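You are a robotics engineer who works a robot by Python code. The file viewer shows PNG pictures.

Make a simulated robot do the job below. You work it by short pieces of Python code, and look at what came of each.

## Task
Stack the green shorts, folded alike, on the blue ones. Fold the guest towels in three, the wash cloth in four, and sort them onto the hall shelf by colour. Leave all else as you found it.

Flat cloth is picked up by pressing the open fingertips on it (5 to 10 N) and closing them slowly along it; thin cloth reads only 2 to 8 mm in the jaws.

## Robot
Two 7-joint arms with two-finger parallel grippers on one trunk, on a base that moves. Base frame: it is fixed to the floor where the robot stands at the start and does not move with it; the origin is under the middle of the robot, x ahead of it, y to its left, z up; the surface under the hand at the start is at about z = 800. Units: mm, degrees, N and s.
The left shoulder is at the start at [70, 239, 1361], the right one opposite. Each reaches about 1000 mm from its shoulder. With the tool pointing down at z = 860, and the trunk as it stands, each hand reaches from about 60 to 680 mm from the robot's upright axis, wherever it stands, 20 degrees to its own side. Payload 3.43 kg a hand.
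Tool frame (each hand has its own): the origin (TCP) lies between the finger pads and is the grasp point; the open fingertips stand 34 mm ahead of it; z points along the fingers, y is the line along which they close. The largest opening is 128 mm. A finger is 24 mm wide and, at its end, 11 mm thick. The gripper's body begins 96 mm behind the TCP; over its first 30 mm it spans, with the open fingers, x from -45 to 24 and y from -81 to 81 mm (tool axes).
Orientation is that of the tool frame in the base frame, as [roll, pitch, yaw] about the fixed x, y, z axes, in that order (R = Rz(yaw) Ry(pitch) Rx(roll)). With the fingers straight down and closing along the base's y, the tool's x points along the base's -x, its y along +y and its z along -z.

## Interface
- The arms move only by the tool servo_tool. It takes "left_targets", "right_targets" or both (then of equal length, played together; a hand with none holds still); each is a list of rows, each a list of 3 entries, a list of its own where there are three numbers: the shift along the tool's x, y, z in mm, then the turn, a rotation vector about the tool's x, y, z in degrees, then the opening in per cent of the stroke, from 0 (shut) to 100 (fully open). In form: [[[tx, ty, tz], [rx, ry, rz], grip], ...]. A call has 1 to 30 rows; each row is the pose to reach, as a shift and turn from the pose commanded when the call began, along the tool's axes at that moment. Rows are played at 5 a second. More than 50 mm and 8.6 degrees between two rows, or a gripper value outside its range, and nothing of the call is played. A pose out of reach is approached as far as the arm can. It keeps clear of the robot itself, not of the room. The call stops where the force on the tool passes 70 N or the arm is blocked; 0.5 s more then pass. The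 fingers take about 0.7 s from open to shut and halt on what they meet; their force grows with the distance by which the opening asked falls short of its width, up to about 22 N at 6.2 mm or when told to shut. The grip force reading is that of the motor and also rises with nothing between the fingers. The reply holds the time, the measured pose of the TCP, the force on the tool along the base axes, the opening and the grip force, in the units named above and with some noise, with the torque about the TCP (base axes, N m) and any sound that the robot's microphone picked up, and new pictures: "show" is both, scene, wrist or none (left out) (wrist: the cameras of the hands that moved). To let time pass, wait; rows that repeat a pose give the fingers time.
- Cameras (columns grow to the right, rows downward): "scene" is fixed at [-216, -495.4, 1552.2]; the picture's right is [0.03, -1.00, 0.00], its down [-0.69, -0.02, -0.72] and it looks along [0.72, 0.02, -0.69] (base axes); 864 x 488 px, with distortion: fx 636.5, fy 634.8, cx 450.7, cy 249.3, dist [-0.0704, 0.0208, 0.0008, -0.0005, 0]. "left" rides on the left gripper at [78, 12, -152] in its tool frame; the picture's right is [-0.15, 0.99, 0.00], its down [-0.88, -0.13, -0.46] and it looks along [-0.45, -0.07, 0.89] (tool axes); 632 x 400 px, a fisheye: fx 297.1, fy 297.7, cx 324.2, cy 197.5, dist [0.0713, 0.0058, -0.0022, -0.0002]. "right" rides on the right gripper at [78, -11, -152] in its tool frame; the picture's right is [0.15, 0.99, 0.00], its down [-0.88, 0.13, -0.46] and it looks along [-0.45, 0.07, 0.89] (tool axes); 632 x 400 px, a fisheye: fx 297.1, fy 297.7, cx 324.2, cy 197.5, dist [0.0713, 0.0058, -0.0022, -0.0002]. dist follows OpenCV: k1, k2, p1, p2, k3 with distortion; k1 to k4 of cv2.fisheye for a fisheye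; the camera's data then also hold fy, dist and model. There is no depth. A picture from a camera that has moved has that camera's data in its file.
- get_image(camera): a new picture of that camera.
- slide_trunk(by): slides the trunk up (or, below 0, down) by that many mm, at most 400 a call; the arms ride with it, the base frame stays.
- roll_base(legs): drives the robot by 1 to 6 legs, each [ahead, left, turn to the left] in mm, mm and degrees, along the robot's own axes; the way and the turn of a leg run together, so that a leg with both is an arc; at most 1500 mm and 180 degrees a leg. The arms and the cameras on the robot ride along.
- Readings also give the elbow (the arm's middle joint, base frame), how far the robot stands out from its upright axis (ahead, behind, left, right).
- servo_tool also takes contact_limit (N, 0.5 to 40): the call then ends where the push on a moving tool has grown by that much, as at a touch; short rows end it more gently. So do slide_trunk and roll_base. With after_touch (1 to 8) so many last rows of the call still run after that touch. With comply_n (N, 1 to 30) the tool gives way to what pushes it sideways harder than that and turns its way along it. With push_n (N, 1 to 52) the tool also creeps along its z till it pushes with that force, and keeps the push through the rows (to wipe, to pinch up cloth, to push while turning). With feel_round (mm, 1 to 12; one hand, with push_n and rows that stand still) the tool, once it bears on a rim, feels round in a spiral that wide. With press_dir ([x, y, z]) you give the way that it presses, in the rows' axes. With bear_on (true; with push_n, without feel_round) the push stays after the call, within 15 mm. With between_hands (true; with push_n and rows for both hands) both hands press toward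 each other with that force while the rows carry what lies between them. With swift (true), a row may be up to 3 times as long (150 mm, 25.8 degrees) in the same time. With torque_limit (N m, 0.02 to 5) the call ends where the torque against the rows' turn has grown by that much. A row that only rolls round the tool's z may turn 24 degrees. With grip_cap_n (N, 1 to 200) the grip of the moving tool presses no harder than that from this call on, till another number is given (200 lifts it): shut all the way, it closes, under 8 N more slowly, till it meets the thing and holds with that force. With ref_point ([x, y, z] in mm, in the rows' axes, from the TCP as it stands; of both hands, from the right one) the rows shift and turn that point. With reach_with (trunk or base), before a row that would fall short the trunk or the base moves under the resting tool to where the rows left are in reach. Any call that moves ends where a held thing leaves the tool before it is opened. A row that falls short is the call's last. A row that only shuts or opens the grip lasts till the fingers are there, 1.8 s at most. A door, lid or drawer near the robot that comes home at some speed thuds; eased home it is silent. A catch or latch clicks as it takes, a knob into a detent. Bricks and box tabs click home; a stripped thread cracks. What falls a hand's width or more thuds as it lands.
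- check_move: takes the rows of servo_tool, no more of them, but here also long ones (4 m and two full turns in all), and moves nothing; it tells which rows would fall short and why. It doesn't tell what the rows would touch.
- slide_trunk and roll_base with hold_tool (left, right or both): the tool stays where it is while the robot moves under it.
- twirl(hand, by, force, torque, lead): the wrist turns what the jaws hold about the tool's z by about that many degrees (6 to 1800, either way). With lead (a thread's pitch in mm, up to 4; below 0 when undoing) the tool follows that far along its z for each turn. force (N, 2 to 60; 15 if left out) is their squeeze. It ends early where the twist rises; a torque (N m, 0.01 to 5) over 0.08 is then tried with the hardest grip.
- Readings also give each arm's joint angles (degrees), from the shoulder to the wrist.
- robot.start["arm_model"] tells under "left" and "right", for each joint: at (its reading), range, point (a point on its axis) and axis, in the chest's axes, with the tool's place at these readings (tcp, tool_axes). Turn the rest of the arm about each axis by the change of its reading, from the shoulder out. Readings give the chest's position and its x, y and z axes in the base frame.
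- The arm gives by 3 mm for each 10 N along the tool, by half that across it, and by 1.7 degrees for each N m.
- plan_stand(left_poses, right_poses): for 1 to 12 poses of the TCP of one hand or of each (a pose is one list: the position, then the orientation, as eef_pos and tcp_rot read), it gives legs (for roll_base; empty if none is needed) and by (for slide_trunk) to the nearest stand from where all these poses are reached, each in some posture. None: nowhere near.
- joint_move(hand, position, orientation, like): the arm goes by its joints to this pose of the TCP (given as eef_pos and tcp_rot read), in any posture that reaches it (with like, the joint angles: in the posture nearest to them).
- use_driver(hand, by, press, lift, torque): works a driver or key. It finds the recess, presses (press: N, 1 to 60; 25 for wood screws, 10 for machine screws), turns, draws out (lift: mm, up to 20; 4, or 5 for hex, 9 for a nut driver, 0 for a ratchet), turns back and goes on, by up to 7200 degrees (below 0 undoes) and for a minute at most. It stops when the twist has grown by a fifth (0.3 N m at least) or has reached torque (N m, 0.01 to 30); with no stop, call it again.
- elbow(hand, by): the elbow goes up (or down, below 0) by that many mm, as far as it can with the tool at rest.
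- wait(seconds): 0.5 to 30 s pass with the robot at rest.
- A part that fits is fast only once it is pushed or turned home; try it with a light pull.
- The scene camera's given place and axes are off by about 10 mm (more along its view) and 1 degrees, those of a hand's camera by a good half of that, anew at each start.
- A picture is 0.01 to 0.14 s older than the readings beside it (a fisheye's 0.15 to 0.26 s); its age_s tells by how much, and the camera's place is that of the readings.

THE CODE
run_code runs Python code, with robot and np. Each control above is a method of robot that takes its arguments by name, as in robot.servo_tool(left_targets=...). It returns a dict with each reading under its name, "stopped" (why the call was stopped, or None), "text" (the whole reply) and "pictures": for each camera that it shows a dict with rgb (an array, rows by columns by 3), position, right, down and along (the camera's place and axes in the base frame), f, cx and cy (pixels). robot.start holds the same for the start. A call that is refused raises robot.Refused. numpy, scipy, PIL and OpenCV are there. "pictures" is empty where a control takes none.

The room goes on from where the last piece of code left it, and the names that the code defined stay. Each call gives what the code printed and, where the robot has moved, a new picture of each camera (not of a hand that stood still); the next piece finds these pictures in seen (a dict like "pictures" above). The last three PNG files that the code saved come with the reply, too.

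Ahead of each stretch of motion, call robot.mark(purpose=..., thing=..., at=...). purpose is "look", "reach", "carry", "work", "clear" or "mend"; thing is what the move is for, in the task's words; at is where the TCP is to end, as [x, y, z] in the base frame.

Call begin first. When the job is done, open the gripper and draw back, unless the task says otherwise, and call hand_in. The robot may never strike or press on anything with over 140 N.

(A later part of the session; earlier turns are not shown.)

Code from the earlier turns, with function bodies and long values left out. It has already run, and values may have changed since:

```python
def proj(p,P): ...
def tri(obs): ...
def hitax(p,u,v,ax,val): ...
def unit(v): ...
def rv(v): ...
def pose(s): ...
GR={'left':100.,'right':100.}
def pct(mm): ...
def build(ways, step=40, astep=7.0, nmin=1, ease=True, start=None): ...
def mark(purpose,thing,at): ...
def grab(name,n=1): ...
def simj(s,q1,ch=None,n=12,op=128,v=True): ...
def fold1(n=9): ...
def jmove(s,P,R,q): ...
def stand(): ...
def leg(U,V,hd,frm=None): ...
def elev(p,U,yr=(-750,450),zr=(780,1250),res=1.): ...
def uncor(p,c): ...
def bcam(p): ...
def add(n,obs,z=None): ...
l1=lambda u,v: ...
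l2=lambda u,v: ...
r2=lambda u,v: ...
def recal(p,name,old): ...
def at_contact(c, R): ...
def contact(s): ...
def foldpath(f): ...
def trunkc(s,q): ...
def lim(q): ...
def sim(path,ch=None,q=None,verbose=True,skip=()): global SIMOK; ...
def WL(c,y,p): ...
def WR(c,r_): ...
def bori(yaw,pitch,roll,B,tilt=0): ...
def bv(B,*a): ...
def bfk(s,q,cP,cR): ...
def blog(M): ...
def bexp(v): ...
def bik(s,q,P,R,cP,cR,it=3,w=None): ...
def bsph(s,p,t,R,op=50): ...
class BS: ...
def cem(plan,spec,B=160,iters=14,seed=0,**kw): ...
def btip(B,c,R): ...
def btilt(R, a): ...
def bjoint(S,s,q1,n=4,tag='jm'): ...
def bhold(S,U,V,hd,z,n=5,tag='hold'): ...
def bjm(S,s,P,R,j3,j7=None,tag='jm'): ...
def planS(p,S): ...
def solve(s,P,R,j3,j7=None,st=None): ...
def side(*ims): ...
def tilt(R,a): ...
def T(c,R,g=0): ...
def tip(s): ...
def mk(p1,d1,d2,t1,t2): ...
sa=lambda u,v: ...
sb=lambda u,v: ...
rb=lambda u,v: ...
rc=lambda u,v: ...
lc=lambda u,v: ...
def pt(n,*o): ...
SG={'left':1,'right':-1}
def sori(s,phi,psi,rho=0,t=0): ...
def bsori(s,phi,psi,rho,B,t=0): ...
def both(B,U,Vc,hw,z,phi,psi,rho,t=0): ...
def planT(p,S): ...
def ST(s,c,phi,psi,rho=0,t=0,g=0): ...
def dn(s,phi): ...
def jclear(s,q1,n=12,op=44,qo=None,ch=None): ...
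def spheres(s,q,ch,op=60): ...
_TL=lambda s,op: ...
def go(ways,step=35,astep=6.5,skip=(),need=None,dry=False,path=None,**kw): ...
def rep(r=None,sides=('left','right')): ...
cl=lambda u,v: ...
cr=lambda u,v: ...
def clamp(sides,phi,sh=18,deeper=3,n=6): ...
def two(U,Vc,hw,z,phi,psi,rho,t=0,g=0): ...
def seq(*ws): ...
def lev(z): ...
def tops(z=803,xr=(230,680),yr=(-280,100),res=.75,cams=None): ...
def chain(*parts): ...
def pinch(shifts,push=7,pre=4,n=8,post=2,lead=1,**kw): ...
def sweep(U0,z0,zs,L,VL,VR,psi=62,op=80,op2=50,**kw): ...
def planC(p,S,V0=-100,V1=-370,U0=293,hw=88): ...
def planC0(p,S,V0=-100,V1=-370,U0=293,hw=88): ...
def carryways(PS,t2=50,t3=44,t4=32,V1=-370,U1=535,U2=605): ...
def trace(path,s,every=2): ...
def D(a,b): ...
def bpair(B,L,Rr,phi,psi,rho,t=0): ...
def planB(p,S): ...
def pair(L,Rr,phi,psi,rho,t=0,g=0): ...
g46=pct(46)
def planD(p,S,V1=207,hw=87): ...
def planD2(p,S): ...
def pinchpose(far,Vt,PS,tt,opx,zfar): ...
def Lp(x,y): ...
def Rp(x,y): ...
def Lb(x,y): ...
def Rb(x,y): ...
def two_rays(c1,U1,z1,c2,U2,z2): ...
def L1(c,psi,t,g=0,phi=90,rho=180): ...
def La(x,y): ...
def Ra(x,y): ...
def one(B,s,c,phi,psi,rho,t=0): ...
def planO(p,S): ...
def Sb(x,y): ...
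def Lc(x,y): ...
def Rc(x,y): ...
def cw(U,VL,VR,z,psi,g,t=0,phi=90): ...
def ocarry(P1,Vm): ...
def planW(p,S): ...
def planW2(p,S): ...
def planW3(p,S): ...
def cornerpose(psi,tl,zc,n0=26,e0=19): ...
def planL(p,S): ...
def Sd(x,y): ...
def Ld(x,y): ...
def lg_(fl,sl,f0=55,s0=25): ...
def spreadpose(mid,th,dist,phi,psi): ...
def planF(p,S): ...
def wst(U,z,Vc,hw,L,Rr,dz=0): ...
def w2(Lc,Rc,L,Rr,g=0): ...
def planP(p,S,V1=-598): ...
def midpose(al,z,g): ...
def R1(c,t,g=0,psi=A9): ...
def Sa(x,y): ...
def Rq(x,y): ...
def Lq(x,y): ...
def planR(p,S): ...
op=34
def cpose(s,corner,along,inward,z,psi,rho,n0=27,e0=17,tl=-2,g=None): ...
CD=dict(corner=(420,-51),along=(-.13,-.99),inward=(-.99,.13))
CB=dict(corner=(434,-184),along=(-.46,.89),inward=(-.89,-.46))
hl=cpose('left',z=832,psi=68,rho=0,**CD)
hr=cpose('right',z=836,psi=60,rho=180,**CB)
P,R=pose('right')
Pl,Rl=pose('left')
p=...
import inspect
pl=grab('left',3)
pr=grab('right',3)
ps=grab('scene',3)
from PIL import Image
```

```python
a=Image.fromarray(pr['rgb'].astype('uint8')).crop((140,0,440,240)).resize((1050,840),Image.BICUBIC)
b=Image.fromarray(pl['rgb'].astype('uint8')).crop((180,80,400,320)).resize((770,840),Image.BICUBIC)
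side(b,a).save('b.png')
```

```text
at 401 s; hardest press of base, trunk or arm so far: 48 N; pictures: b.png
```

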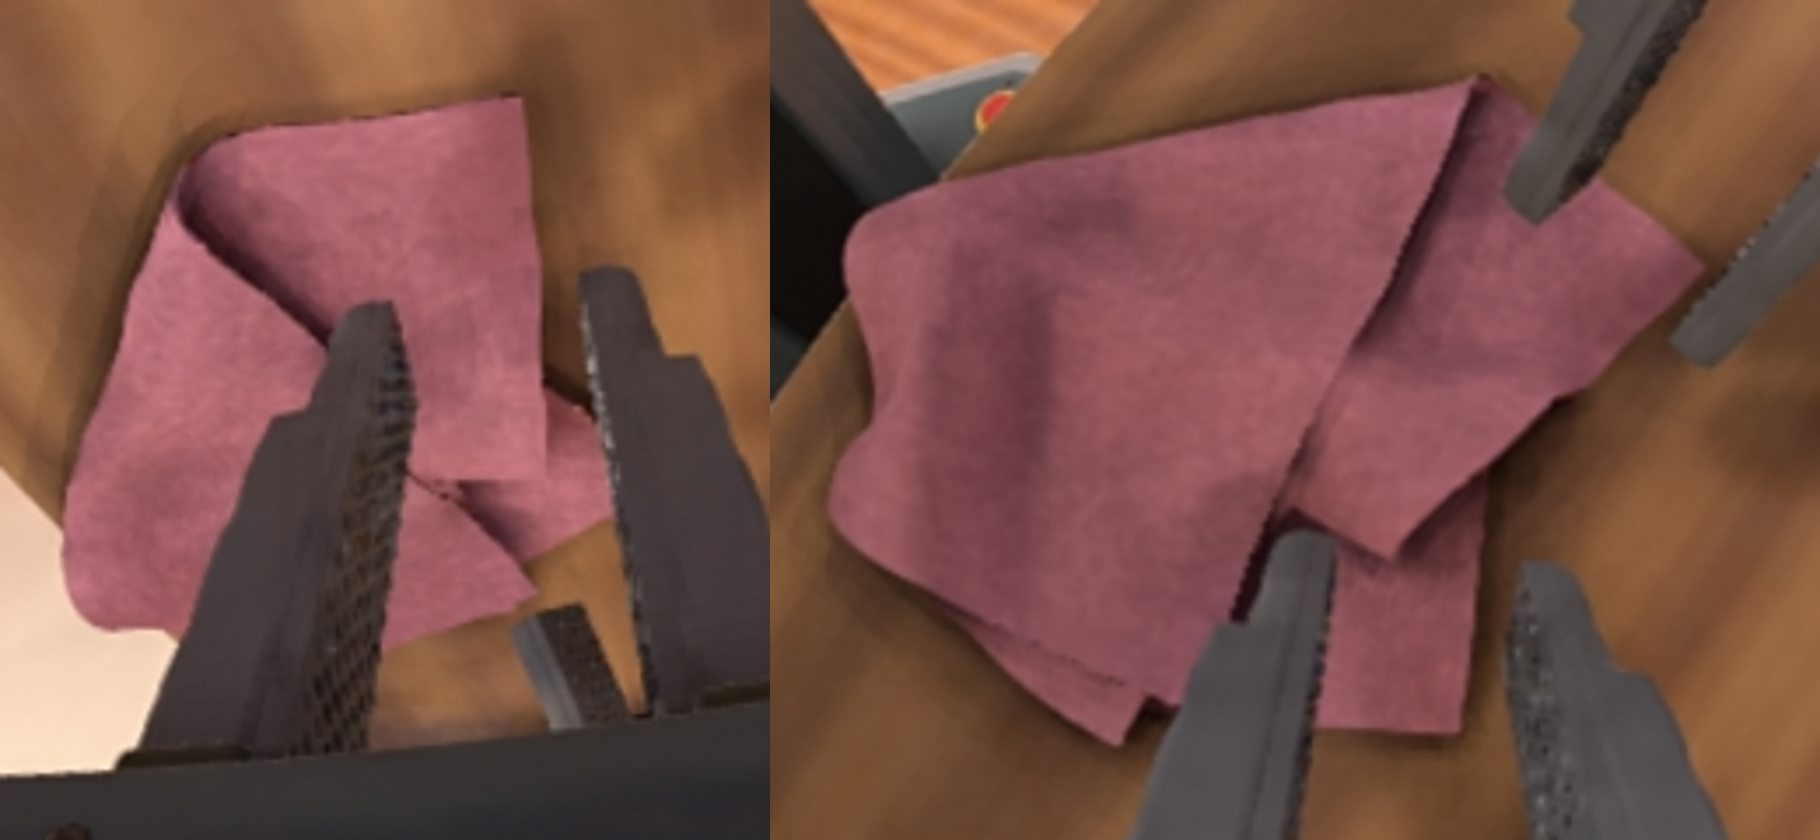

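```python
CB=dict(corner=(433,-181.5),along=(-.46,.89),inward=(-.89,-.46))
CD=dict(corner=(421,-50),along=(-.19,-.98),inward=(-.98,.19))
w={'left':cpose('left',z=805,psi=68,rho=0,**CD),'right':cpose('right',z=805,psi=60,rho=180,**CB)}
mark('reach','wash cloth',w['right'][0])
r=go(seq(w),step=12,skip=('table',),need=dict(lim=10,trunk=25))
rep(r)
r=pinch({'left':np.array([*CD['inward'],0])*15.5,'right':np.array([*CB['inward'],0])*15.5},push=6,n=7,pre=4,post=3)
rep(r)
print(contact('left'),contact('right'))
pl=grab('left',2);pr=grab('right',2)
a=Image.fromarray(pr['rgb'].astype('uint8')).crop((160,20,460,260)).resize((900,720),Image.BICUBIC)
b=Image.fromarray(pl['rgb'].astype('uint8')).crop((160,40,460,280)).resize((900,720),Image.BICUBIC)
side(b,a).save('b.png')
```

```text
sim left 4 rows err 0 clear (81, 'casing', 'elbow', 0) trunk 121 lim 22 q [ 15.  13. -32.  90.  40. -90. -69.] elb [ 138.  186. 1054.]
 sim right 4 rows err 0 clear (84, 'stack', 'body', 3) trunk 97 lim 13 q [ 18.   4. -22.  78.  40. -98.  87.] elb [ 162. -390. 1058.]
 arms (56, 'finger', 'finger', 3)
left tcp [409.4 -61.9 840.8] tip [405.7 -74.  809.3] F [ 0.3 -1.1 -0.3] op 34.6 gf 0.0 q [ 15.  13. -32.  91.  40. -90. -68.] elb [ 137.  189. 1055.] (78, 'casing', 'elbow')
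right tcp [ 420.8 -175.3  840.2] tip [ 412.  -160.6  810.8] F [ 0.3  0.5 -0.5] op 33.5 gf 0.1 q [ 18.   4. -22.  79.  40. -98.  87.] elb [ 162. -389. 1055.] (89, 'stack', 'body')
left tcp [409.4 -61.9 840.8] tip [405.7 -74.  809.3] F [ 0.3 -1.1 -0.3] op 34.6 gf 0.0 q [ 15.  13. -32.  91.  40. -90. -68.] elb [ 137.  189. 1055.] (78, 'casing', 'elbow')
right tcp [ 420.8 -175.3  840.2] tip [ 412.  -160.6  810.8] F [ 0.3  0.5 -0.5] op 33.5 gf 0.1 q [ 18.   4. -22.  79.  40. -98.  87.] elb [ 162. -389. 1055.] (89, 'stack', 'body')
left tcp [394.9 -63.3 836.7] tip [391.5 -75.8 805.2] F [ 0.7 -0.8  7.9] op 4.7 gf 6.3 q [ 13.  14. -32.  92.  40. -90. -68.] elb [ 123.  194. 1051.] (73, 'casing', 'elbow')
right tcp [ 407.1 -179.8  836.7] tip [ 398.5 -165.1  807.3] F [0.7 0.9 7.4] op 3.6 gf 5.2 q [ 15.   5. -22.  82.  40. -98.  87.] elb [ 144. -398. 1051.] (82, 'stack', 'body')
left tcp [394.9 -63.3 836.7] tip [391.5 -75.8 805.2] F [ 0.7 -0.8  7.9] op 4.7 gf 6.3 q [ 13.  14. -32.  92.  40. -90. -68.] elb [ 123.  194. 1051.] (73, 'casing', 'elbow')
right tcp [ 407.1 -179.8  836.7] tip [ 398.5 -165.1  807.3] F [0.7 0.9 7.4] op 3.6 gf 5.2 q [ 15.   5. -22.  82.  40. -98.  87.] elb [ 144. -398. 1051.] (82, 'stack', 'body')
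[393.45478032 -64.82380114 800.7054872 ] [ 403.10784102 -174.40344822  801.28464177]
at 405 s; hardest press of base, trunk or arm so far: 48 N; pictures: scene, right, left, b.png
```

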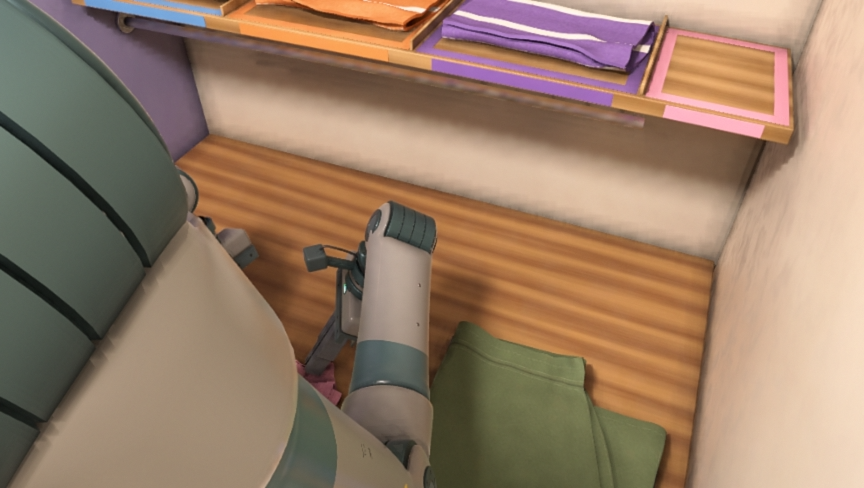

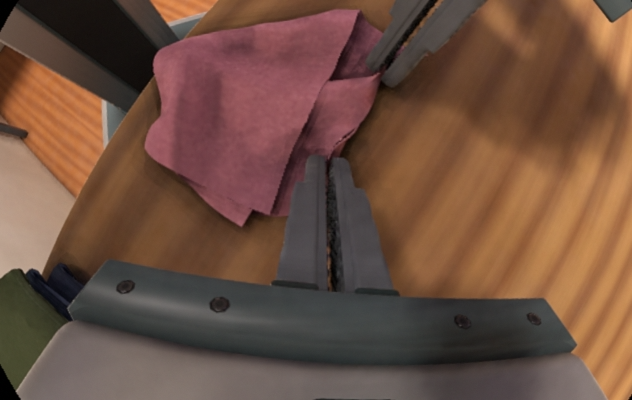

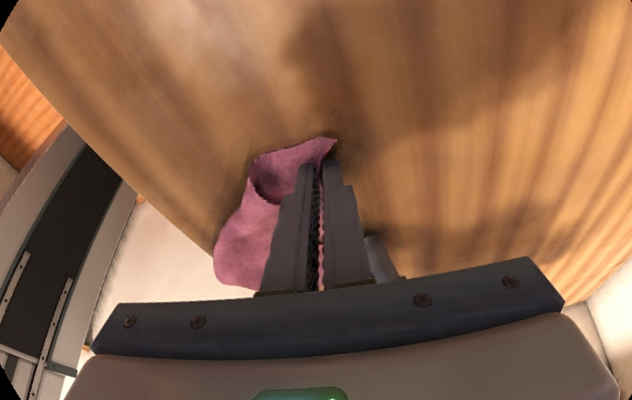

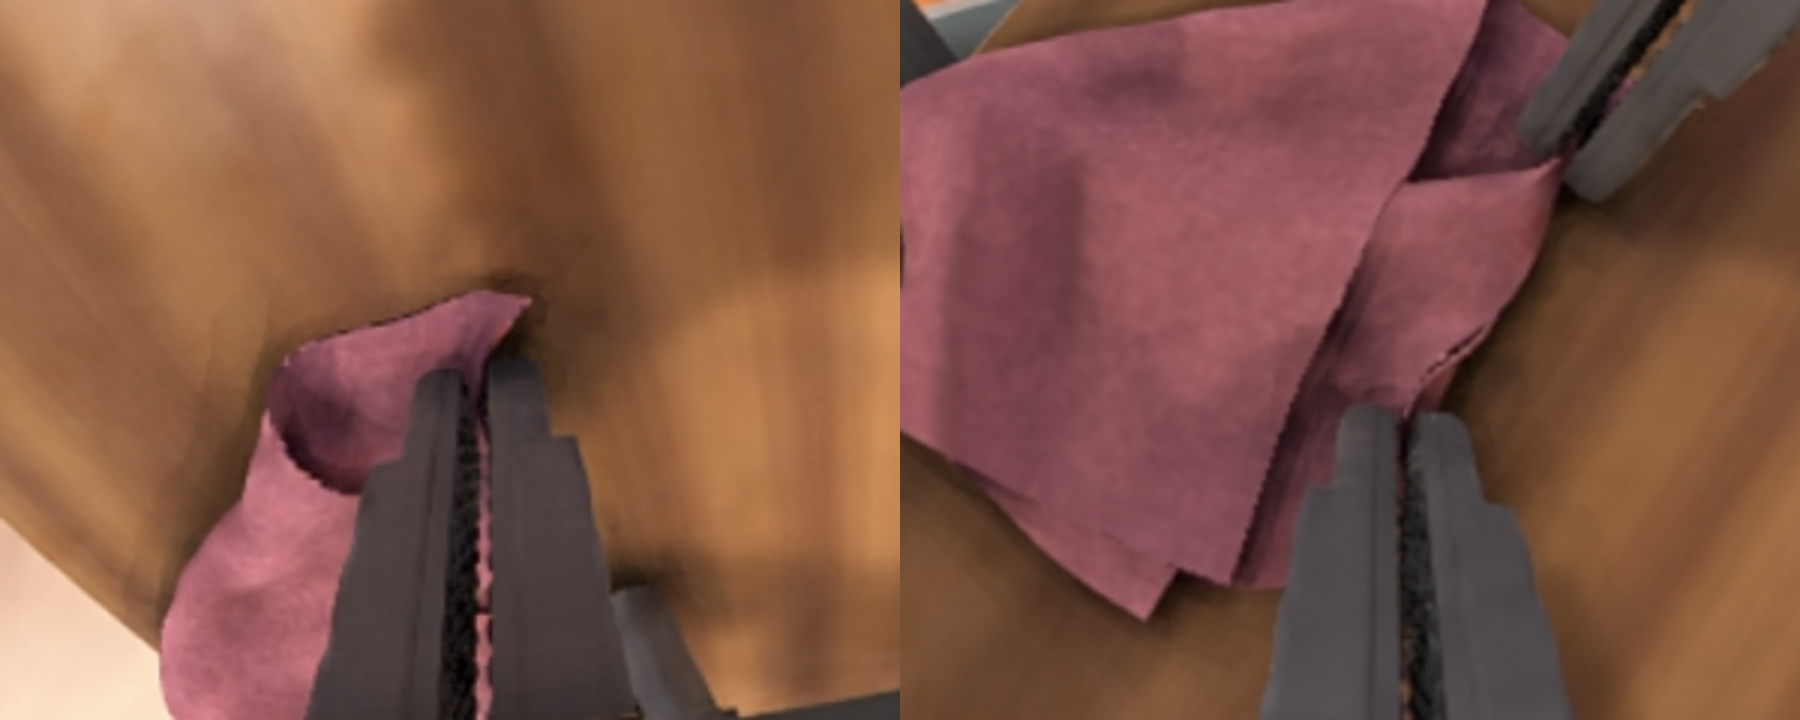

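```python
RH=D(0,180)
tl,tr_=tip('left'),tip('right')
def up(dz):
    return {s:(pose(s)[0]+[0,0,dz],pose(s)[1],0) for s in SG}
for PS,T in [(D(68,60),35),(D(62,55),35),(D(55,55),30),(D(60,50),40)]:
    print(PS,T)
    w1=pair([405,-68,850],[410,-172,850],D(99,110),D(67,59),RH,3)
    w2=pair([470,-40,955],[470,-192,955],D(94,98),PS,RH,T*.55)
    w3=two(582,-115,98,1068,90,PS,RH,T)
    lay=[two(540,-115,98,1032,90,PS,RH,T*.9),two(487,-115,98,1005,90,PS,RH,T*.75),two(437,-115,98,960,90,PS,RH,T*.55),two(400,-115,98,895,90,PS,RH,T*.3)]
    fold=[two(450,-115,98,905,90,PS,RH,T*.3),two(520,-115,98,880,90,PS,RH,T*.3),two(570,-115,98,816,90,PS,RH,T*.2)]
    p=chain((seq(up(12)),dict(step=4,ease=False)),(seq(w1,w2,w3),dict(step=25,astep=6)))
    q=sim(p,skip=('table',))
    p=chain((seq(up(12)),dict(step=4,ease=False)),(seq(w1,w2,w3),dict(step=25,astep=6)),(seq(*lay),dict(step=25)),(seq(*fold),dict(step=25)))
    q=sim(p,skip=('table',))
```

```text
{'left': 68, 'right': 60} 35
 sim left 17 rows err 0 clear (32, 'casing', 'elbow', 13) trunk 122 lim 23 q [ 24.  18. -22. 115.  32. -87. -62.] elb [ 196.  234. 1091.]
 sim right 17 rows err 0 clear (54, 'shelf', 'body', 16) trunk 94 lim 15 q [ 20.   6.  -9. 112.  33. -90. 102.] elb [ 178. -407. 1065.]
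 arms (60, 'finger', 'finger', 0)
 sim left 38 rows err 0 clear (19, 'casing', 'elbow', 24) trunk 122 lim 22 q [ 27.  12. -26.  71.  40. -78. -74.] elb [ 217.  184. 1089.]
 sim right 38 rows err 0 clear (54, 'shelf', 'body', 16) trunk 81 lim 15 q [ 24.   3.  -9.  67.  36. -81.  93.] elb [ 206. -388. 1077.]
 arms (60, 'finger', 'finger', 0)
{'left': 62, 'right': 55} 35
 sim left 17 rows err 0 clear (24, 'casing', 'elbow', 12) trunk 122 lim 24 q [ 23.  19. -19. 113.  39. -83. -66.] elb [ 187.  241. 1089.]
 sim right 17 rows err 0 clear (49, 'shelf', 'body', 16) trunk 94 lim 15 q [ 19.   6.  -6. 110.  39. -89.  99.] elb [ 175. -410. 1064.]
 arms (60, 'finger', 'finger', 0)
 sim left 38 rows err 0 clear (11, 'casing', 'elbow', 23) trunk 122 lim 23 q [ 26.  12. -23.  68.  46. -76. -79.] elb [ 214.  190. 1089.]
 sim right 38 rows err 0 clear (48, 'stack', 'body', 37) trunk 82 lim 15 q [ 24.   4.  -7.  64.  41. -80.  89.] elb [ 208. -392. 1078.]
 arms (60, 'finger', 'finger', 0)
{'left': 55, 'right': 55} 30
 sim left 17 rows err 0 clear (20, 'casing', 'elbow', 12) trunk 122 lim 24 q [ 24.  19. -16. 108.  50. -84. -70.] elb [ 196.  245. 1095.]
 sim right 17 rows err 0 clear (38, 'shelf', 'body', 16) trunk 94 lim 15 q [ 22.   6.  -6. 108.  40. -94. 101.] elb [ 193. -408. 1072.]
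 arms (60, 'finger', 'finger', 0)
 sim left 38 rows err 0 clear (7, 'casing', 'elbow', 23) trunk 122 lim 24 q [ 27.  13. -20.  63.  54. -75. -86.] elb [ 217.  193. 1091.]
 sim right 38 rows err 0 clear (38, 'shelf', 'body', 16) trunk 82 lim 15 q [ 25.   4.  -7.  64.  41. -81.  89.] elb [ 212. -392. 1081.]
 arms (60, 'finger', 'finger', 0)
{'left': 60, 'right': 50} 40
 sim left 17 rows err 0 clear (18, 'casing', 'elbow', 12) trunk 122 lim 24 q [ 20.  20. -18. 114.  39. -77. -70.] elb [ 167.  247. 1081.]
 sim right 17 rows err 0 clear (54, 'shelf', 'body', 16) trunk 94 lim 15 q [ 17.   6.  -3. 109.  45. -84.  91.] elb [ 158. -413. 1057.]
 arms (60, 'finger', 'finger', 0)
 sim left 38 rows err 0 clear (6, 'casing', 'elbow', 23) trunk 122 lim 23 q [ 26.  13. -22.  68.  48. -74. -81.] elb [ 210.  194. 1087.]
 sim right 38 rows err 0 clear (36, 'stack', 'body', 37) trunk 82 lim 15 q [ 24.   4.  -5.  62.  46. -79.  84.] elb [ 208. -397. 1079.]
 arms (60, 'finger', 'finger', 0)
at 405 s; hardest press of base, trunk or arm so far: 48 N; pictures: none, as the robot has not moved
```

```python
def plan1(PS,T,Vc,hw=98):
    f=lambda k:D(T['left']*k,T['right']*k)
    w1=pair([408,-72,850],[412,-176,850],D(99,110),D(69,60),RH,3)
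    w2=pair([480,Vc+70,955],[480,Vc-76,955],D(94,98),PS,RH,f(.55))
    w3=two(582,Vc,hw,1068,90,PS,RH,T)
    lay=[two(540,Vc,hw,1032,90,PS,RH,f(.9)),two(487,Vc,hw,1005,90,PS,RH,f(.75)),two(437,Vc,hw,960,90,PS,RH,f(.55)),two(400,Vc,hw,895,90,PS,RH,f(.3))]
    fold=[two(450,Vc,hw,905,90,PS,RH,f(.3)),two(520,Vc,hw,880,90,PS,RH,f(.3)),two(570,Vc,hw,816,90,PS,RH,f(.2))]
    return [w1,w2,w3],lay,fold
for PS,T,Vc in [(D(76,64),D(28,35),-130),(D(72,62),D(22,33),-130),(D(76,68),D(25,35),-125),(D(72,66),D(15,33),-135)]:
    print(PS,T,Vc)
    a,lay,fold=plan1(PS,T,Vc)
    p=chain((seq(up(12)),dict(step=4,ease=False)),(seq(*a),dict(step=25,astep=6)),(seq(*lay),dict(step=25)),(seq(*fold),dict(step=25)))
    q=sim(p,skip=('table',))
```

```text
{'left': 76, 'right': 64} {'left': 28, 'right': 35} -130
 sim left 38 rows err 0 clear (48, 'casing', 'elbow', 24) trunk 122 lim 13 q [ 29.   9. -30.  70.  32. -81. -67.] elb [ 232.  161. 1094.]
 sim right 38 rows err 0 clear (58, 'shelf', 'body', 16) trunk 85 lim 15 q [ 24.   4. -11.  69.  33. -82.  96.] elb [ 206. -392. 1077.]
 arms (60, 'finger', 'finger', 0)
{'left': 72, 'right': 62} {'left': 22, 'right': 33} -130
 sim left 38 rows err 0 clear (39, 'shelf', 'body', 16) trunk 122 lim 13 q [ 29.   9. -28.  69.  36. -81. -70.] elb [ 232.  165. 1095.]
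 sim right 38 rows err 0 clear (52, 'shelf', 'body', 16) trunk 86 lim 15 q [ 24.   4. -10.  68.  35. -82.  94.] elb [ 207. -394. 1078.]
 arms (60, 'finger', 'finger', 0)
{'left': 76, 'right': 68} {'left': 25, 'right': 35} -125
 sim left 38 rows err 0 clear (45, 'casing', 'elbow', 25) trunk 122 lim 11 q [ 29.   9. -30.  70.  32. -82. -67.] elb [ 233.  163. 1096.]
 sim right 38 rows err 0 clear (62, 'shelf', 'body', 16) trunk 83 lim 15 q [ 24.   3. -13.  70.  29. -83.  99.] elb [ 207. -385. 1077.]
 arms (60, 'finger', 'finger', 0)
{'left': 72, 'right': 66} {'left': 15, 'right': 33} -135
 sim left 39 rows err 0 clear (23, 'shelf', 'body', 16) trunk 122 lim 9 q [ 30.   9. -28.  67.  36. -82. -70.] elb [ 239.  160. 1099.]
 sim right 39 rows err 0 clear (55, 'shelf', 'body', 16) trunk 87 lim 15 q [ 24.   4. -11.  70.  31. -83.  97.] elb [ 207. -393. 1078.]
 arms (60, 'finger', 'finger', 0)
at 405 s; hardest press of base, trunk or arm so far: 48 N; pictures: none, as the robot has not moved
```

```python
PS,T,Vc=D(73,62),D(30,35),-130
a,lay,fold=plan1(PS,T,Vc,hw=96)
mark('work','wash cloth: lift by two corners to spread it',a[-1]['right'][0])
p=chain((seq(up(10)),dict(step=3.4,ease=False)),(seq(*a),dict(step=22,astep=6)))
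r=go(None,path=p,skip=('table',),need=dict(lim=12,trunk=30,clear=25))
rep(r)
pl=grab('left',2);pr=grab('right',2);ps=grab('scene',2)
side(Image.fromarray(pl['rgb'].astype('uint8')),Image.fromarray(pr['rgb'].astype('uint8'))).resize((1896,600),Image.BICUBIC).save('b.png')
```

```text
sim left 18 rows err 0 clear (58, 'shelf', 'body', 17) trunk 121 lim 18 q [ 29.  15. -26. 113.  28. -95. -57.] elb [ 227.  209. 1101.]
 sim right 18 rows err 0 clear (56, 'shelf', 'body', 17) trunk 95 lim 16 q [ 20.   7.  -9. 113.  32. -91. 103.] elb [ 178. -414. 1065.]
 arms (60, 'finger', 'finger', 0)
left tcp [ 565.6  -26.7 1093.3] tip [ 581.8  -36.5 1065.1] F [ 0.2 -1.6 -0.2] op 2.6 gf 21.6 q [ 28.  16. -27. 114.  28. -95. -56.] elb [ 223.  209. 1100.] (61, 'shelf', 'body')
right tcp [ 563.9 -241.5 1089.2] tip [ 581.1 -225.8 1064.4] F [-0.9  1.5 -0.7] op 2.0 gf 2.6 q [ 19.   6.  -9. 114.  30. -92. 104.] elb [ 174. -413. 1063.] (60, 'shelf', 'body')
left tcp [ 565.6  -26.7 1093.3] tip [ 581.8  -36.5 1065.1] F [ 0.2 -1.6 -0.2] op 2.6 gf 21.6 q [ 28.  16. -27. 114.  28. -95. -56.] elb [ 223.  209. 1100.] (61, 'shelf', 'body')
right tcp [ 563.9 -241.5 1089.2] tip [ 581.1 -225.8 1064.4] F [-0.9  1.5 -0.7] op 2.0 gf 2.6 q [ 19.   6.  -9. 114.  30. -92. 104.] elb [ 174. -413. 1063.] (60, 'shelf', 'body')
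at 410 s; hardest press of base, trunk or arm so far: 48 N; pictures: scene, right, left, b.png
```

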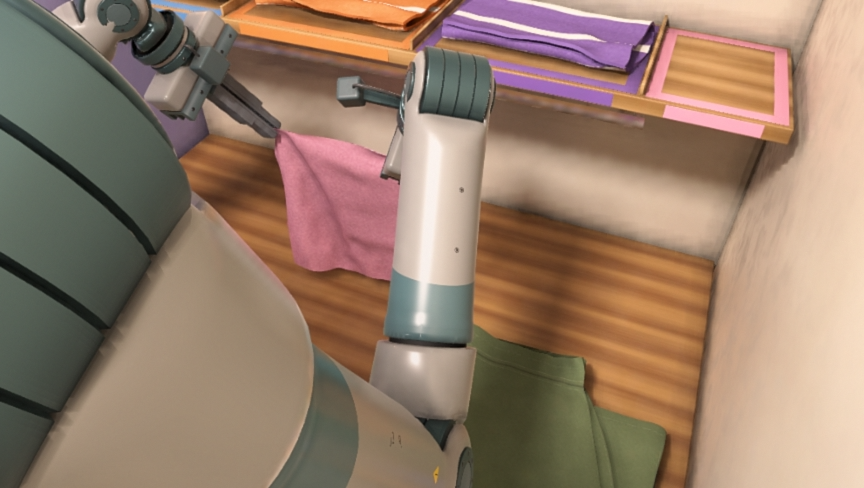

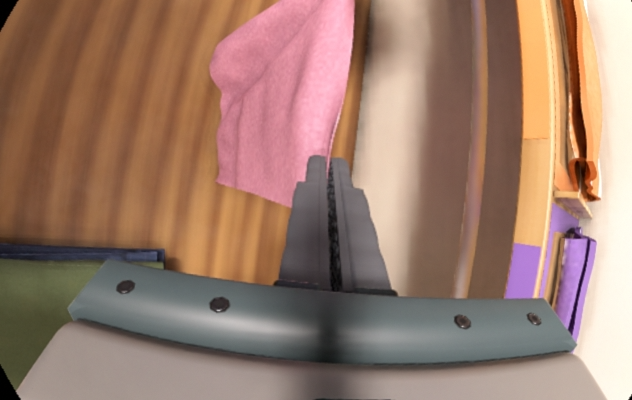

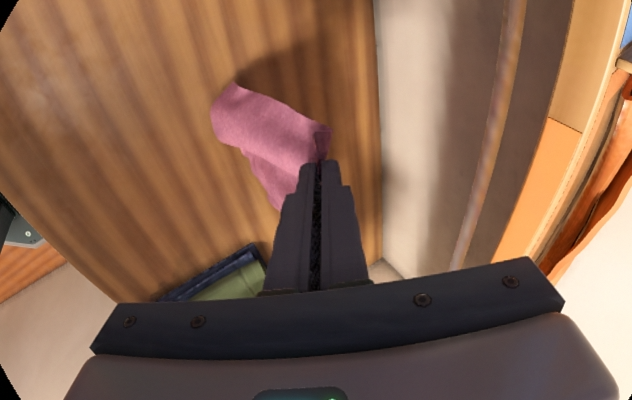

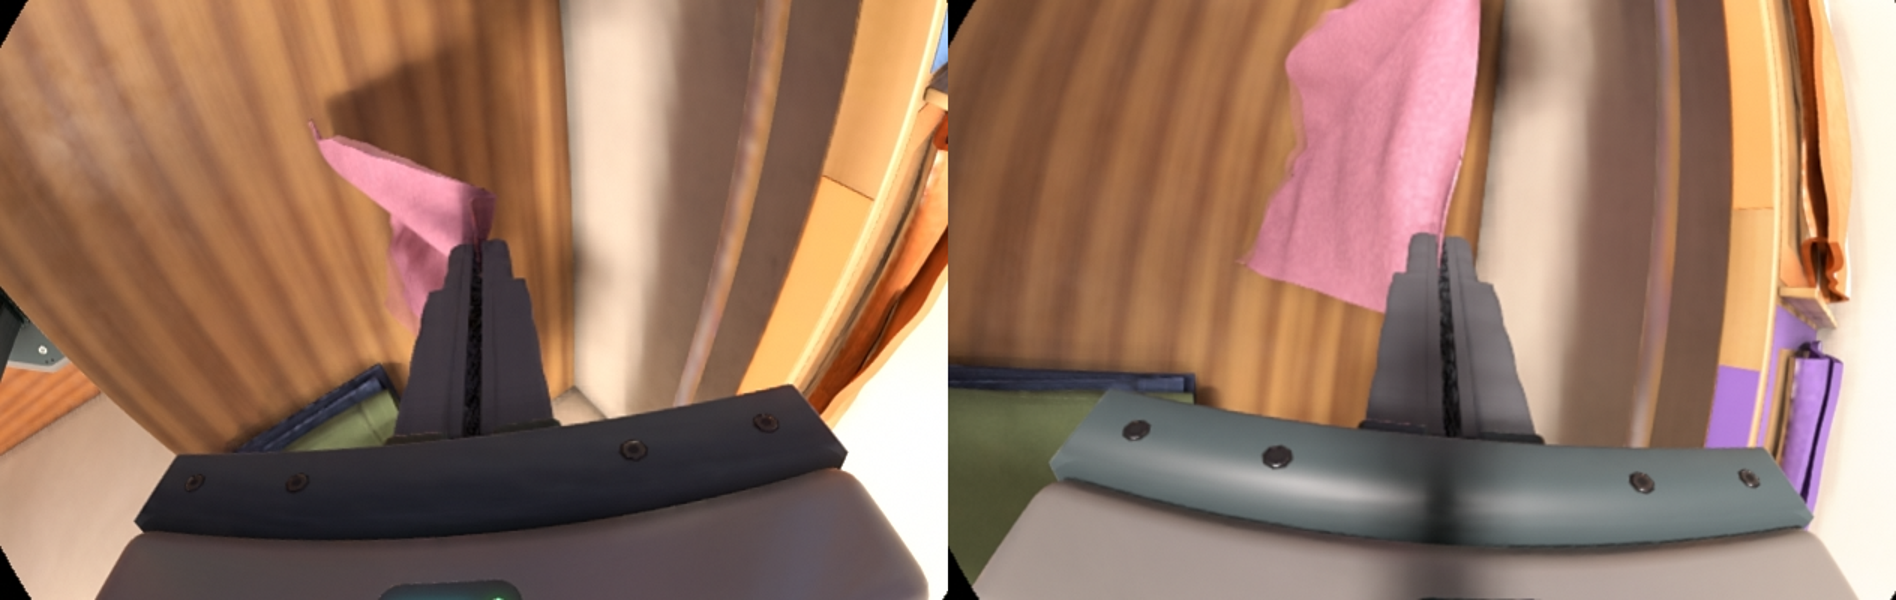

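```python
import time; time.sleep(1.5)
pl=grab('left',1);pr=grab('right',1);ps=grab('scene',2)
rep()
side(Image.fromarray(pl['rgb'].astype('uint8')),Image.fromarray(pr['rgb'].astype('uint8'))).resize((1896,600),Image.BICUBIC).save('b.png')
Image.fromarray(ps['rgb'].astype('uint8')).crop((220,70,480,320)).resize((1040,1000),Image.BICUBIC).save('c.png')
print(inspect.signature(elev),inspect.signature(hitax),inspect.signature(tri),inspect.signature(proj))
```

```text
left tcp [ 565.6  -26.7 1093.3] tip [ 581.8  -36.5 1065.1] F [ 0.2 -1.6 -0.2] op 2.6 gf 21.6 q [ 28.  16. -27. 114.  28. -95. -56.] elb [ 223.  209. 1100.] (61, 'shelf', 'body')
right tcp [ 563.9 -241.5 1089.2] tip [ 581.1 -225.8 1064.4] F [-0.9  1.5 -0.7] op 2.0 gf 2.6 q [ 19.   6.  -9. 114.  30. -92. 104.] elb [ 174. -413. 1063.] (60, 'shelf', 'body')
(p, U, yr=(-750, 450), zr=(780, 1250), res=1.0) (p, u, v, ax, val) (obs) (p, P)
at 413 s; hardest press of base, trunk or arm so far: 48 N; pictures: b.png, c.png
```

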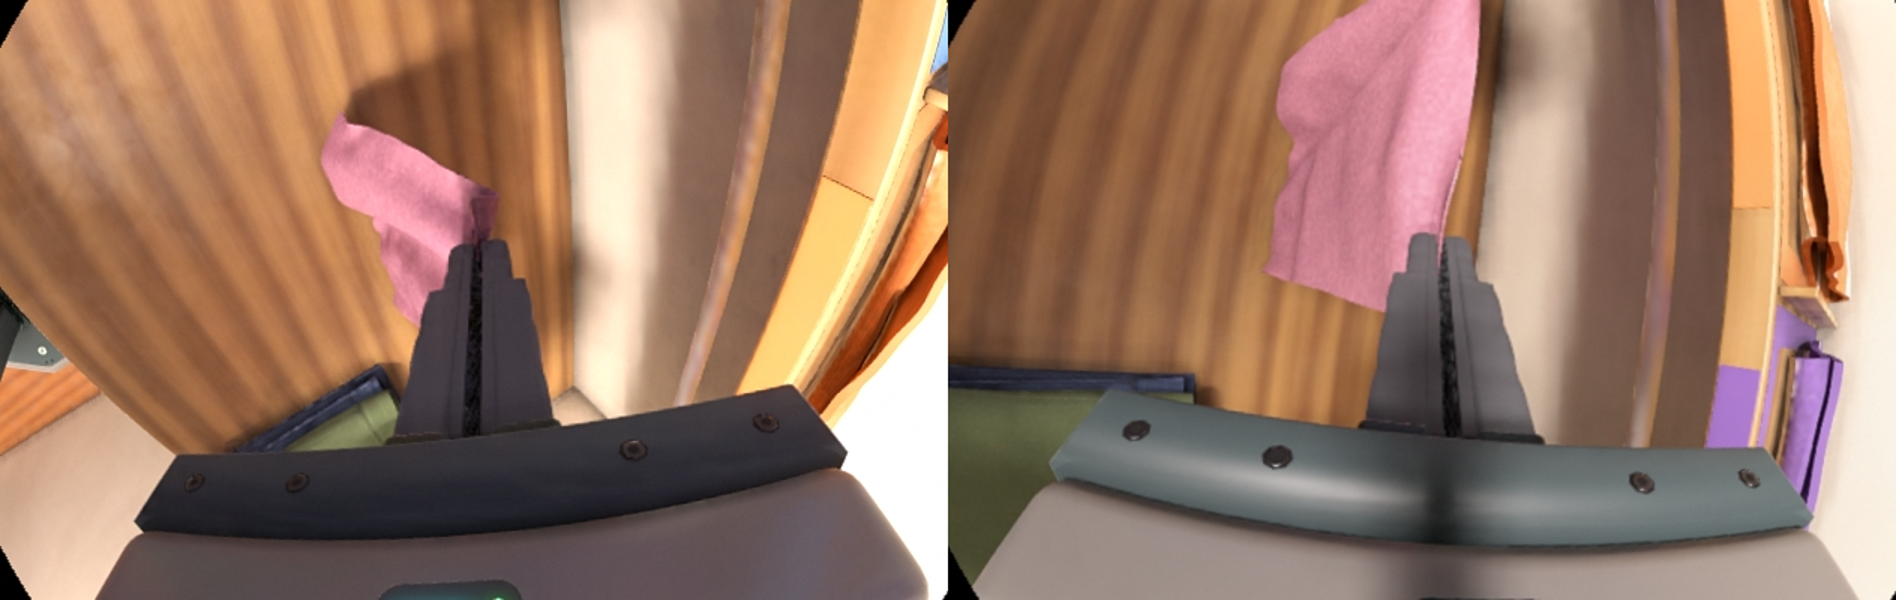

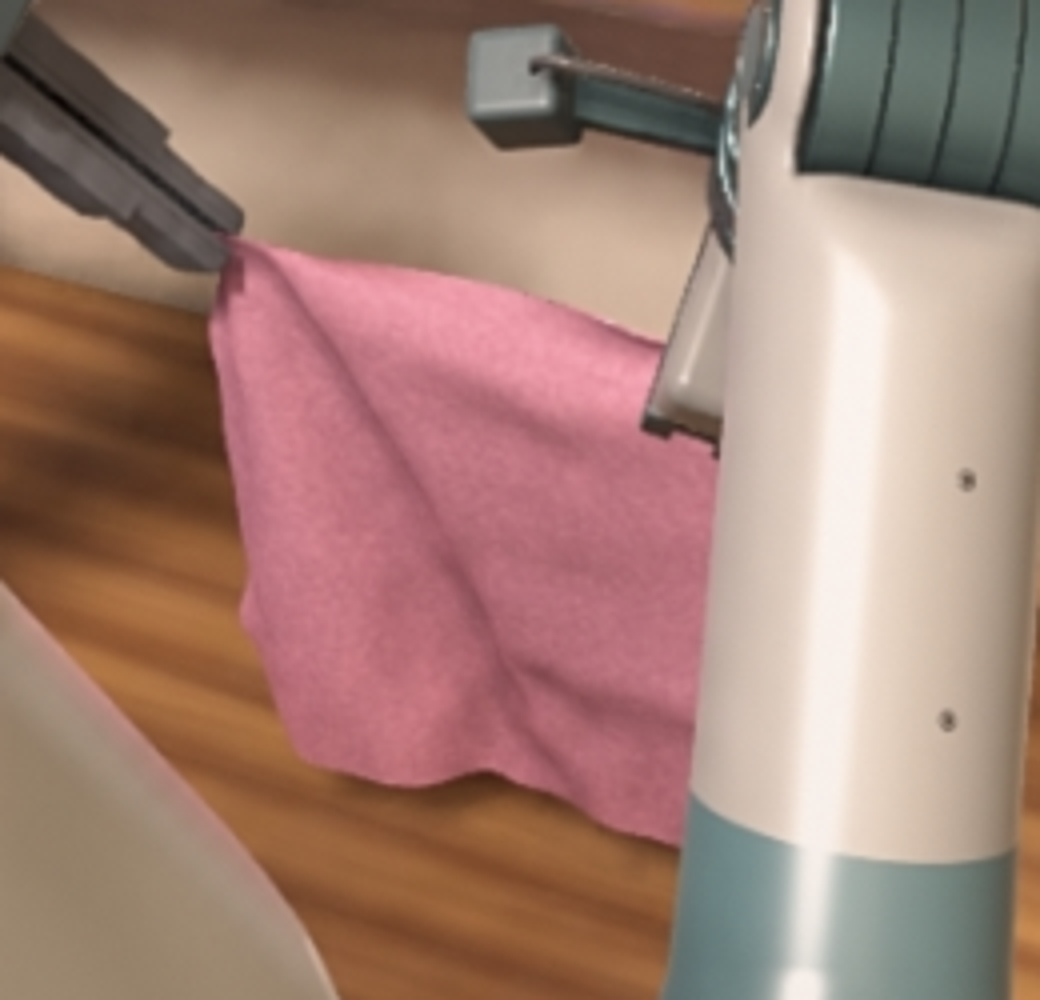

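```python
ims=[]
for i in range(3):
    ps=grab('scene',1); pr=grab('right',1); pl=grab('left',1)
    ims.append((ps,pr,pl)); time.sleep(.3)
side(*[elev(p,583,yr=(-300,40),zr=(780,1120),res=.6) for p in ims[-1][:2]]).save('a.png')
side(*[Image.fromarray(x[1]['rgb'].astype('uint8')).crop((180,0,400,240)).resize((440,480)) for x in ims],*[Image.fromarray(x[2]['rgb'].astype('uint8')).crop((200,40,360,240)).resize((384,480)) for x in ims]).save('b.png')
print(contact('left'),contact('right'))
```

```text
[ 583.58338319  -24.99291274 1062.09531949] [ 584.24398315 -236.44431877 1059.85796903]
at 413 s; hardest press of base, trunk or arm so far: 48 N; pictures: a.png
```

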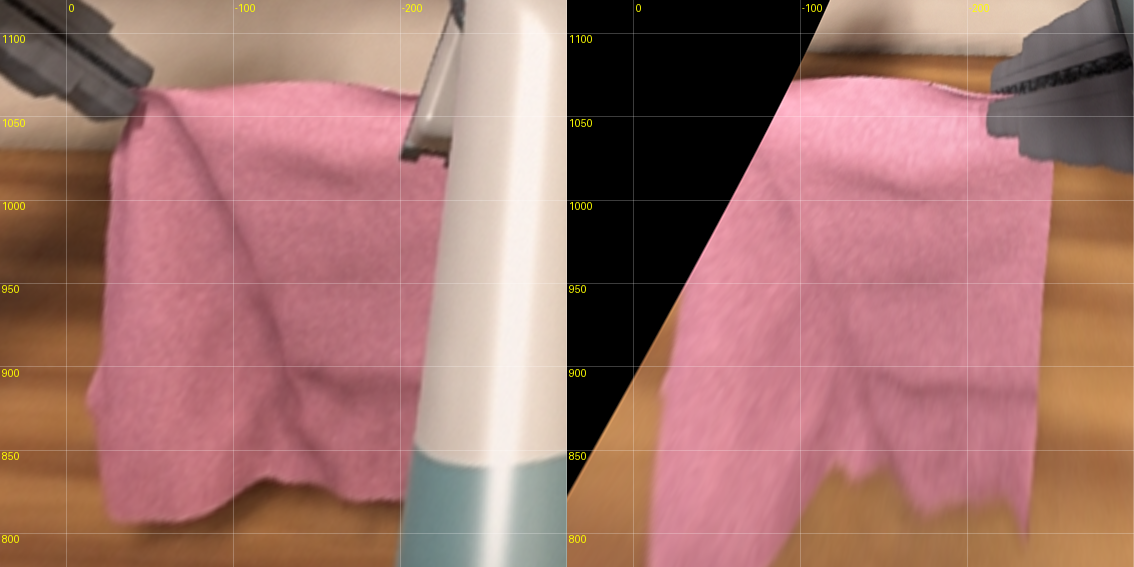

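```python
a,lay,fold=plan1(PS,T,Vc,hw=98.5)
mark('work','wash cloth: lay it flat for the first fold',lay[-1]['right'][0])
r=go(seq(*lay),step=18,skip=('table',),need=dict(lim=12,trunk=30,clear=25))
rep(r)
pl=grab('left',2);pr=grab('right',2);ps=grab('scene',2)
tops(z=802,xr=(330,680),yr=(-300,40),res=.6)
side(Image.fromarray(pl['rgb'].astype('uint8')),Image.fromarray(pr['rgb'].astype('uint8'))).resize((1896,600),Image.BICUBIC).save('b.png')
```

```text
sim left 15 rows err 0 clear (38, 'casing', 'elbow', 10) trunk 132 lim 16 q [  9.  18. -29. 115.  30. -95. -53.] elb [  93.  229. 1049.]
 sim right 15 rows err 0 clear (61, 'shelf', 'body', 0) trunk 85 lim 18 q [  1.   8.  -9. 114.  34. -96. 106.] elb [  40. -420. 1029.]
 arms (167, 'body', 'cam', 0)
left tcp [392.2 -21.5 926.4] tip [397.3 -31.6 894.3] F [-0.6 -2.9 -0.4] op 2.6 gf 21.6 q [  8.  19. -29. 115.  31. -95. -53.] elb [  88.  227. 1051.] (36, 'casing', 'elbow')
right tcp [ 395.  -244.2  924.2] tip [ 400.6 -228.1  894.8] F [-0.3  2.1 -0.2] op 2.0 gf 2.3 q [  0.   7.  -9. 114.  33. -96. 106.] elb [  37. -419. 1028.] (108, 'stack', 'finger')
left tcp [392.2 -21.5 926.4] tip [397.3 -31.6 894.3] F [-0.6 -2.9 -0.4] op 2.6 gf 21.6 q [  8.  19. -29. 115.  31. -95. -53.] elb [  88.  227. 1051.] (36, 'casing', 'elbow')
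right tcp [ 395.  -244.2  924.2] tip [ 400.6 -228.1  894.8] F [-0.3  2.1 -0.2] op 2.0 gf 2.3 q [  0.   7.  -9. 114.  33. -96. 106.] elb [  37. -419. 1028.] (108, 'stack', 'finger')
at 416 s; hardest press of base, trunk or arm so far: 48 N; pictures: scene, right, left, a.png, b.png
```

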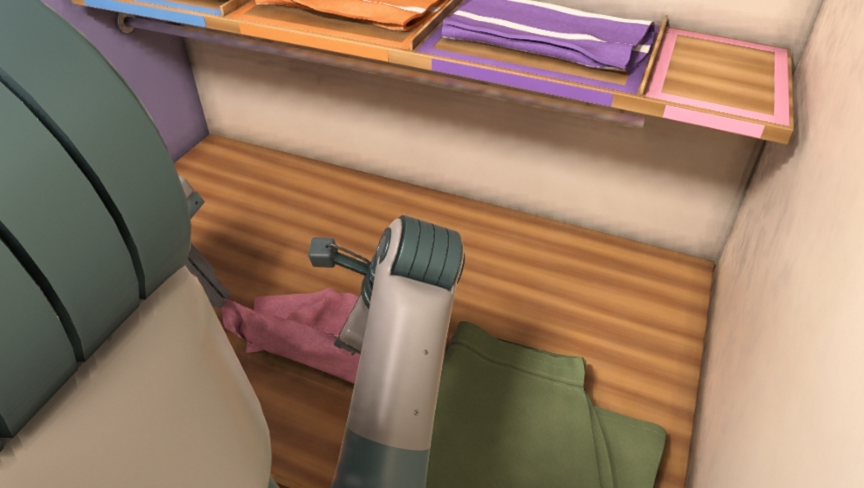

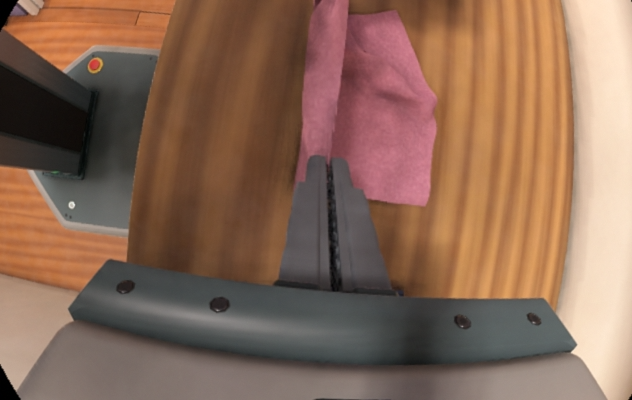

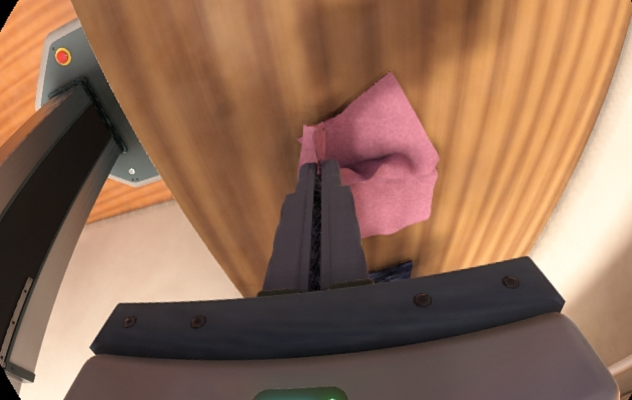

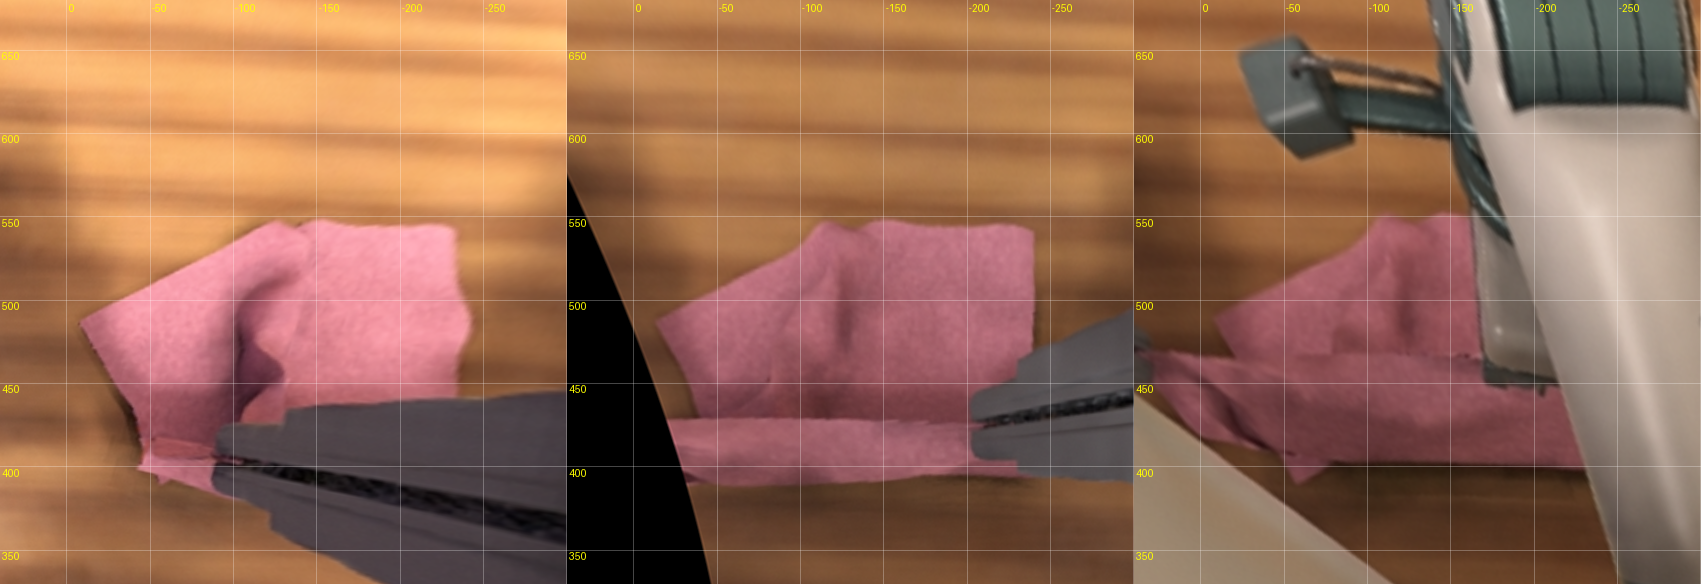

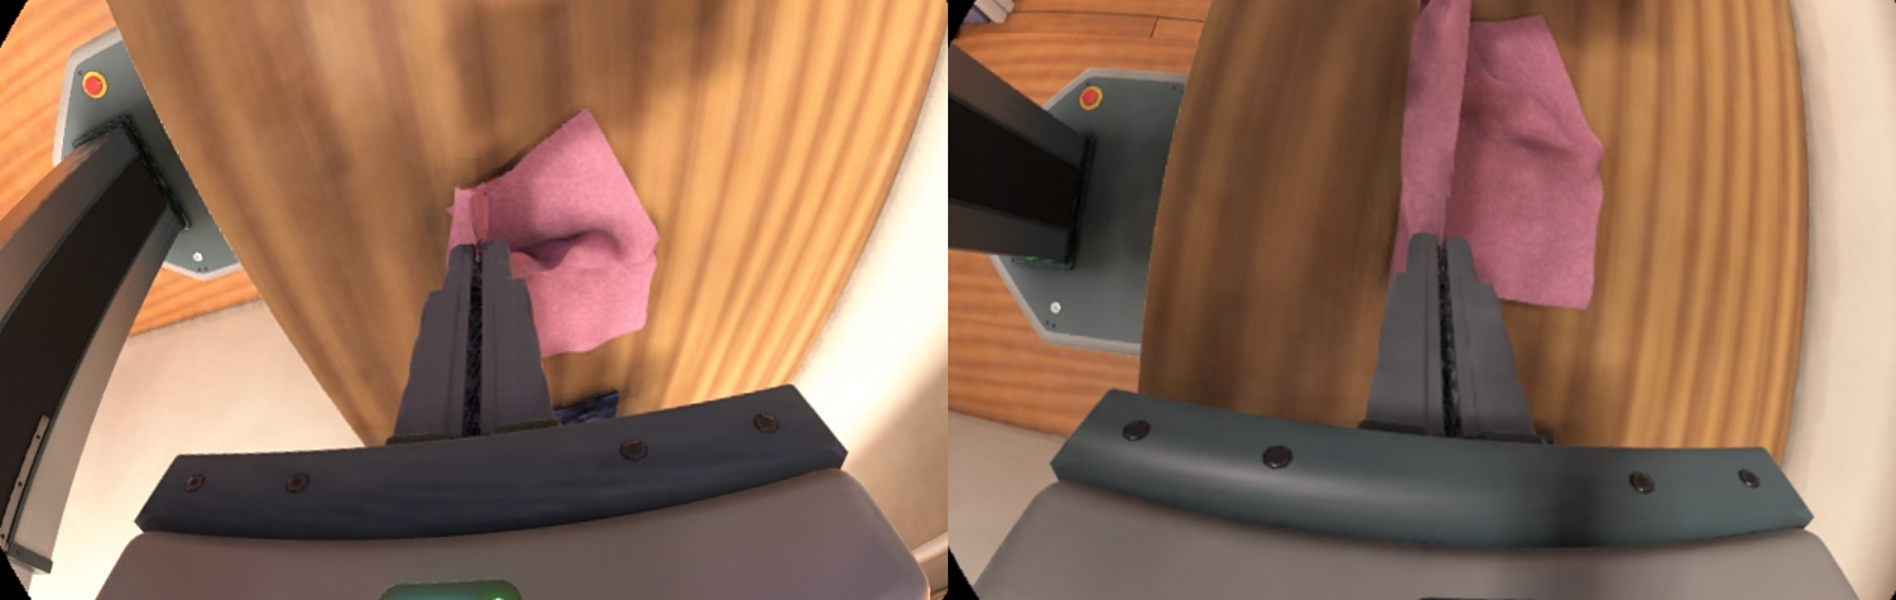

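```python
for PSb,Tb,Ue,ze,Vb in [(PS,D(9,10),315,915,-130),(D(76,62),D(6,10),315,915,-135),(D(78,62),D(6,10),320,925,-138),(D(78,60),D(3,10),305,900,-138)]:
    print(PSb,Tb,Ue,ze,Vb)
    w=[two(360,(Vb-130)/2,98.5,ze,90,PSb,RH,Tb),two(Ue,Vb,98.5,ze,90,PSb,RH,Tb)]
    sim(build(seq(*w),step=14),skip=('table',))
```

```text
{'left': 73, 'right': 62} {'left': 9, 'right': 10} 315 915 -130
 sim left 8 rows err 0 clear (27, 'casing', 'elbow', 6) trunk 130 lim 15 q [  0.  21. -30. 129.  27. -99. -48.] elb [  30.  245. 1046.]
 sim right 8 rows err 0 clear (105, 'stack', 'finger', 0) trunk 78 lim 16 q [ -9.   8.  -9. 127.  33. -99. 109.] elb [ -35. -424. 1030.]
 arms (174, 'body', 'cam', 2)
{'left': 76, 'right': 62} {'left': 6, 'right': 10} 315 915 -135
 sim left 8 rows err 0 clear (38, 'casing', 'elbow', 7) trunk 126 lim 11 q [   3.   19.  -32.  127.   26. -104.  -46.] elb [  50.  230. 1043.]
 sim right 8 rows err 0 clear (105, 'stack', 'finger', 0) trunk 80 lim 16 q [-10.   8.  -8. 127.  33. -99. 108.] elb [ -36. -427. 1031.]
 arms (165, 'body', 'cam', 3)
{'left': 78, 'right': 62} {'left': 6, 'right': 10} 320 925 -138
 sim left 8 rows err 0 clear (40, 'casing', 'elbow', 0) trunk 124 lim 7 q [   5.   17.  -34.  128.   25. -108.  -45.] elb [  65.  221. 1043.]
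 sim right 8 rows err 0 clear (105, 'stack', 'finger', 0) trunk 81 lim 14 q [  -8.    9.   -8.  128.   34. -101.  109.] elb [ -27. -429. 1030.]
 arms (159, 'body', 'cam', 4)
{'left': 78, 'right': 60} {'left': 3, 'right': 10} 305 900 -138
 sim left 8 rows err 0 clear (41, 'casing', 'elbow', 0) trunk 122 lim 9 q [   3.   18.  -34.  125.   25. -106.  -45.] elb [  52.  222. 1041.]
 sim right 8 rows err 0 clear (98, 'stack', 'finger', 6) trunk 81 lim 19 q [-12.   9.  -7. 125.  36. -95. 106.] elb [ -54. -432. 1033.]
 arms (167, 'body', 'cam', 5)
at 416 s; hardest press of base, trunk or arm so far: 48 N; pictures: none, as the robot has not moved
```

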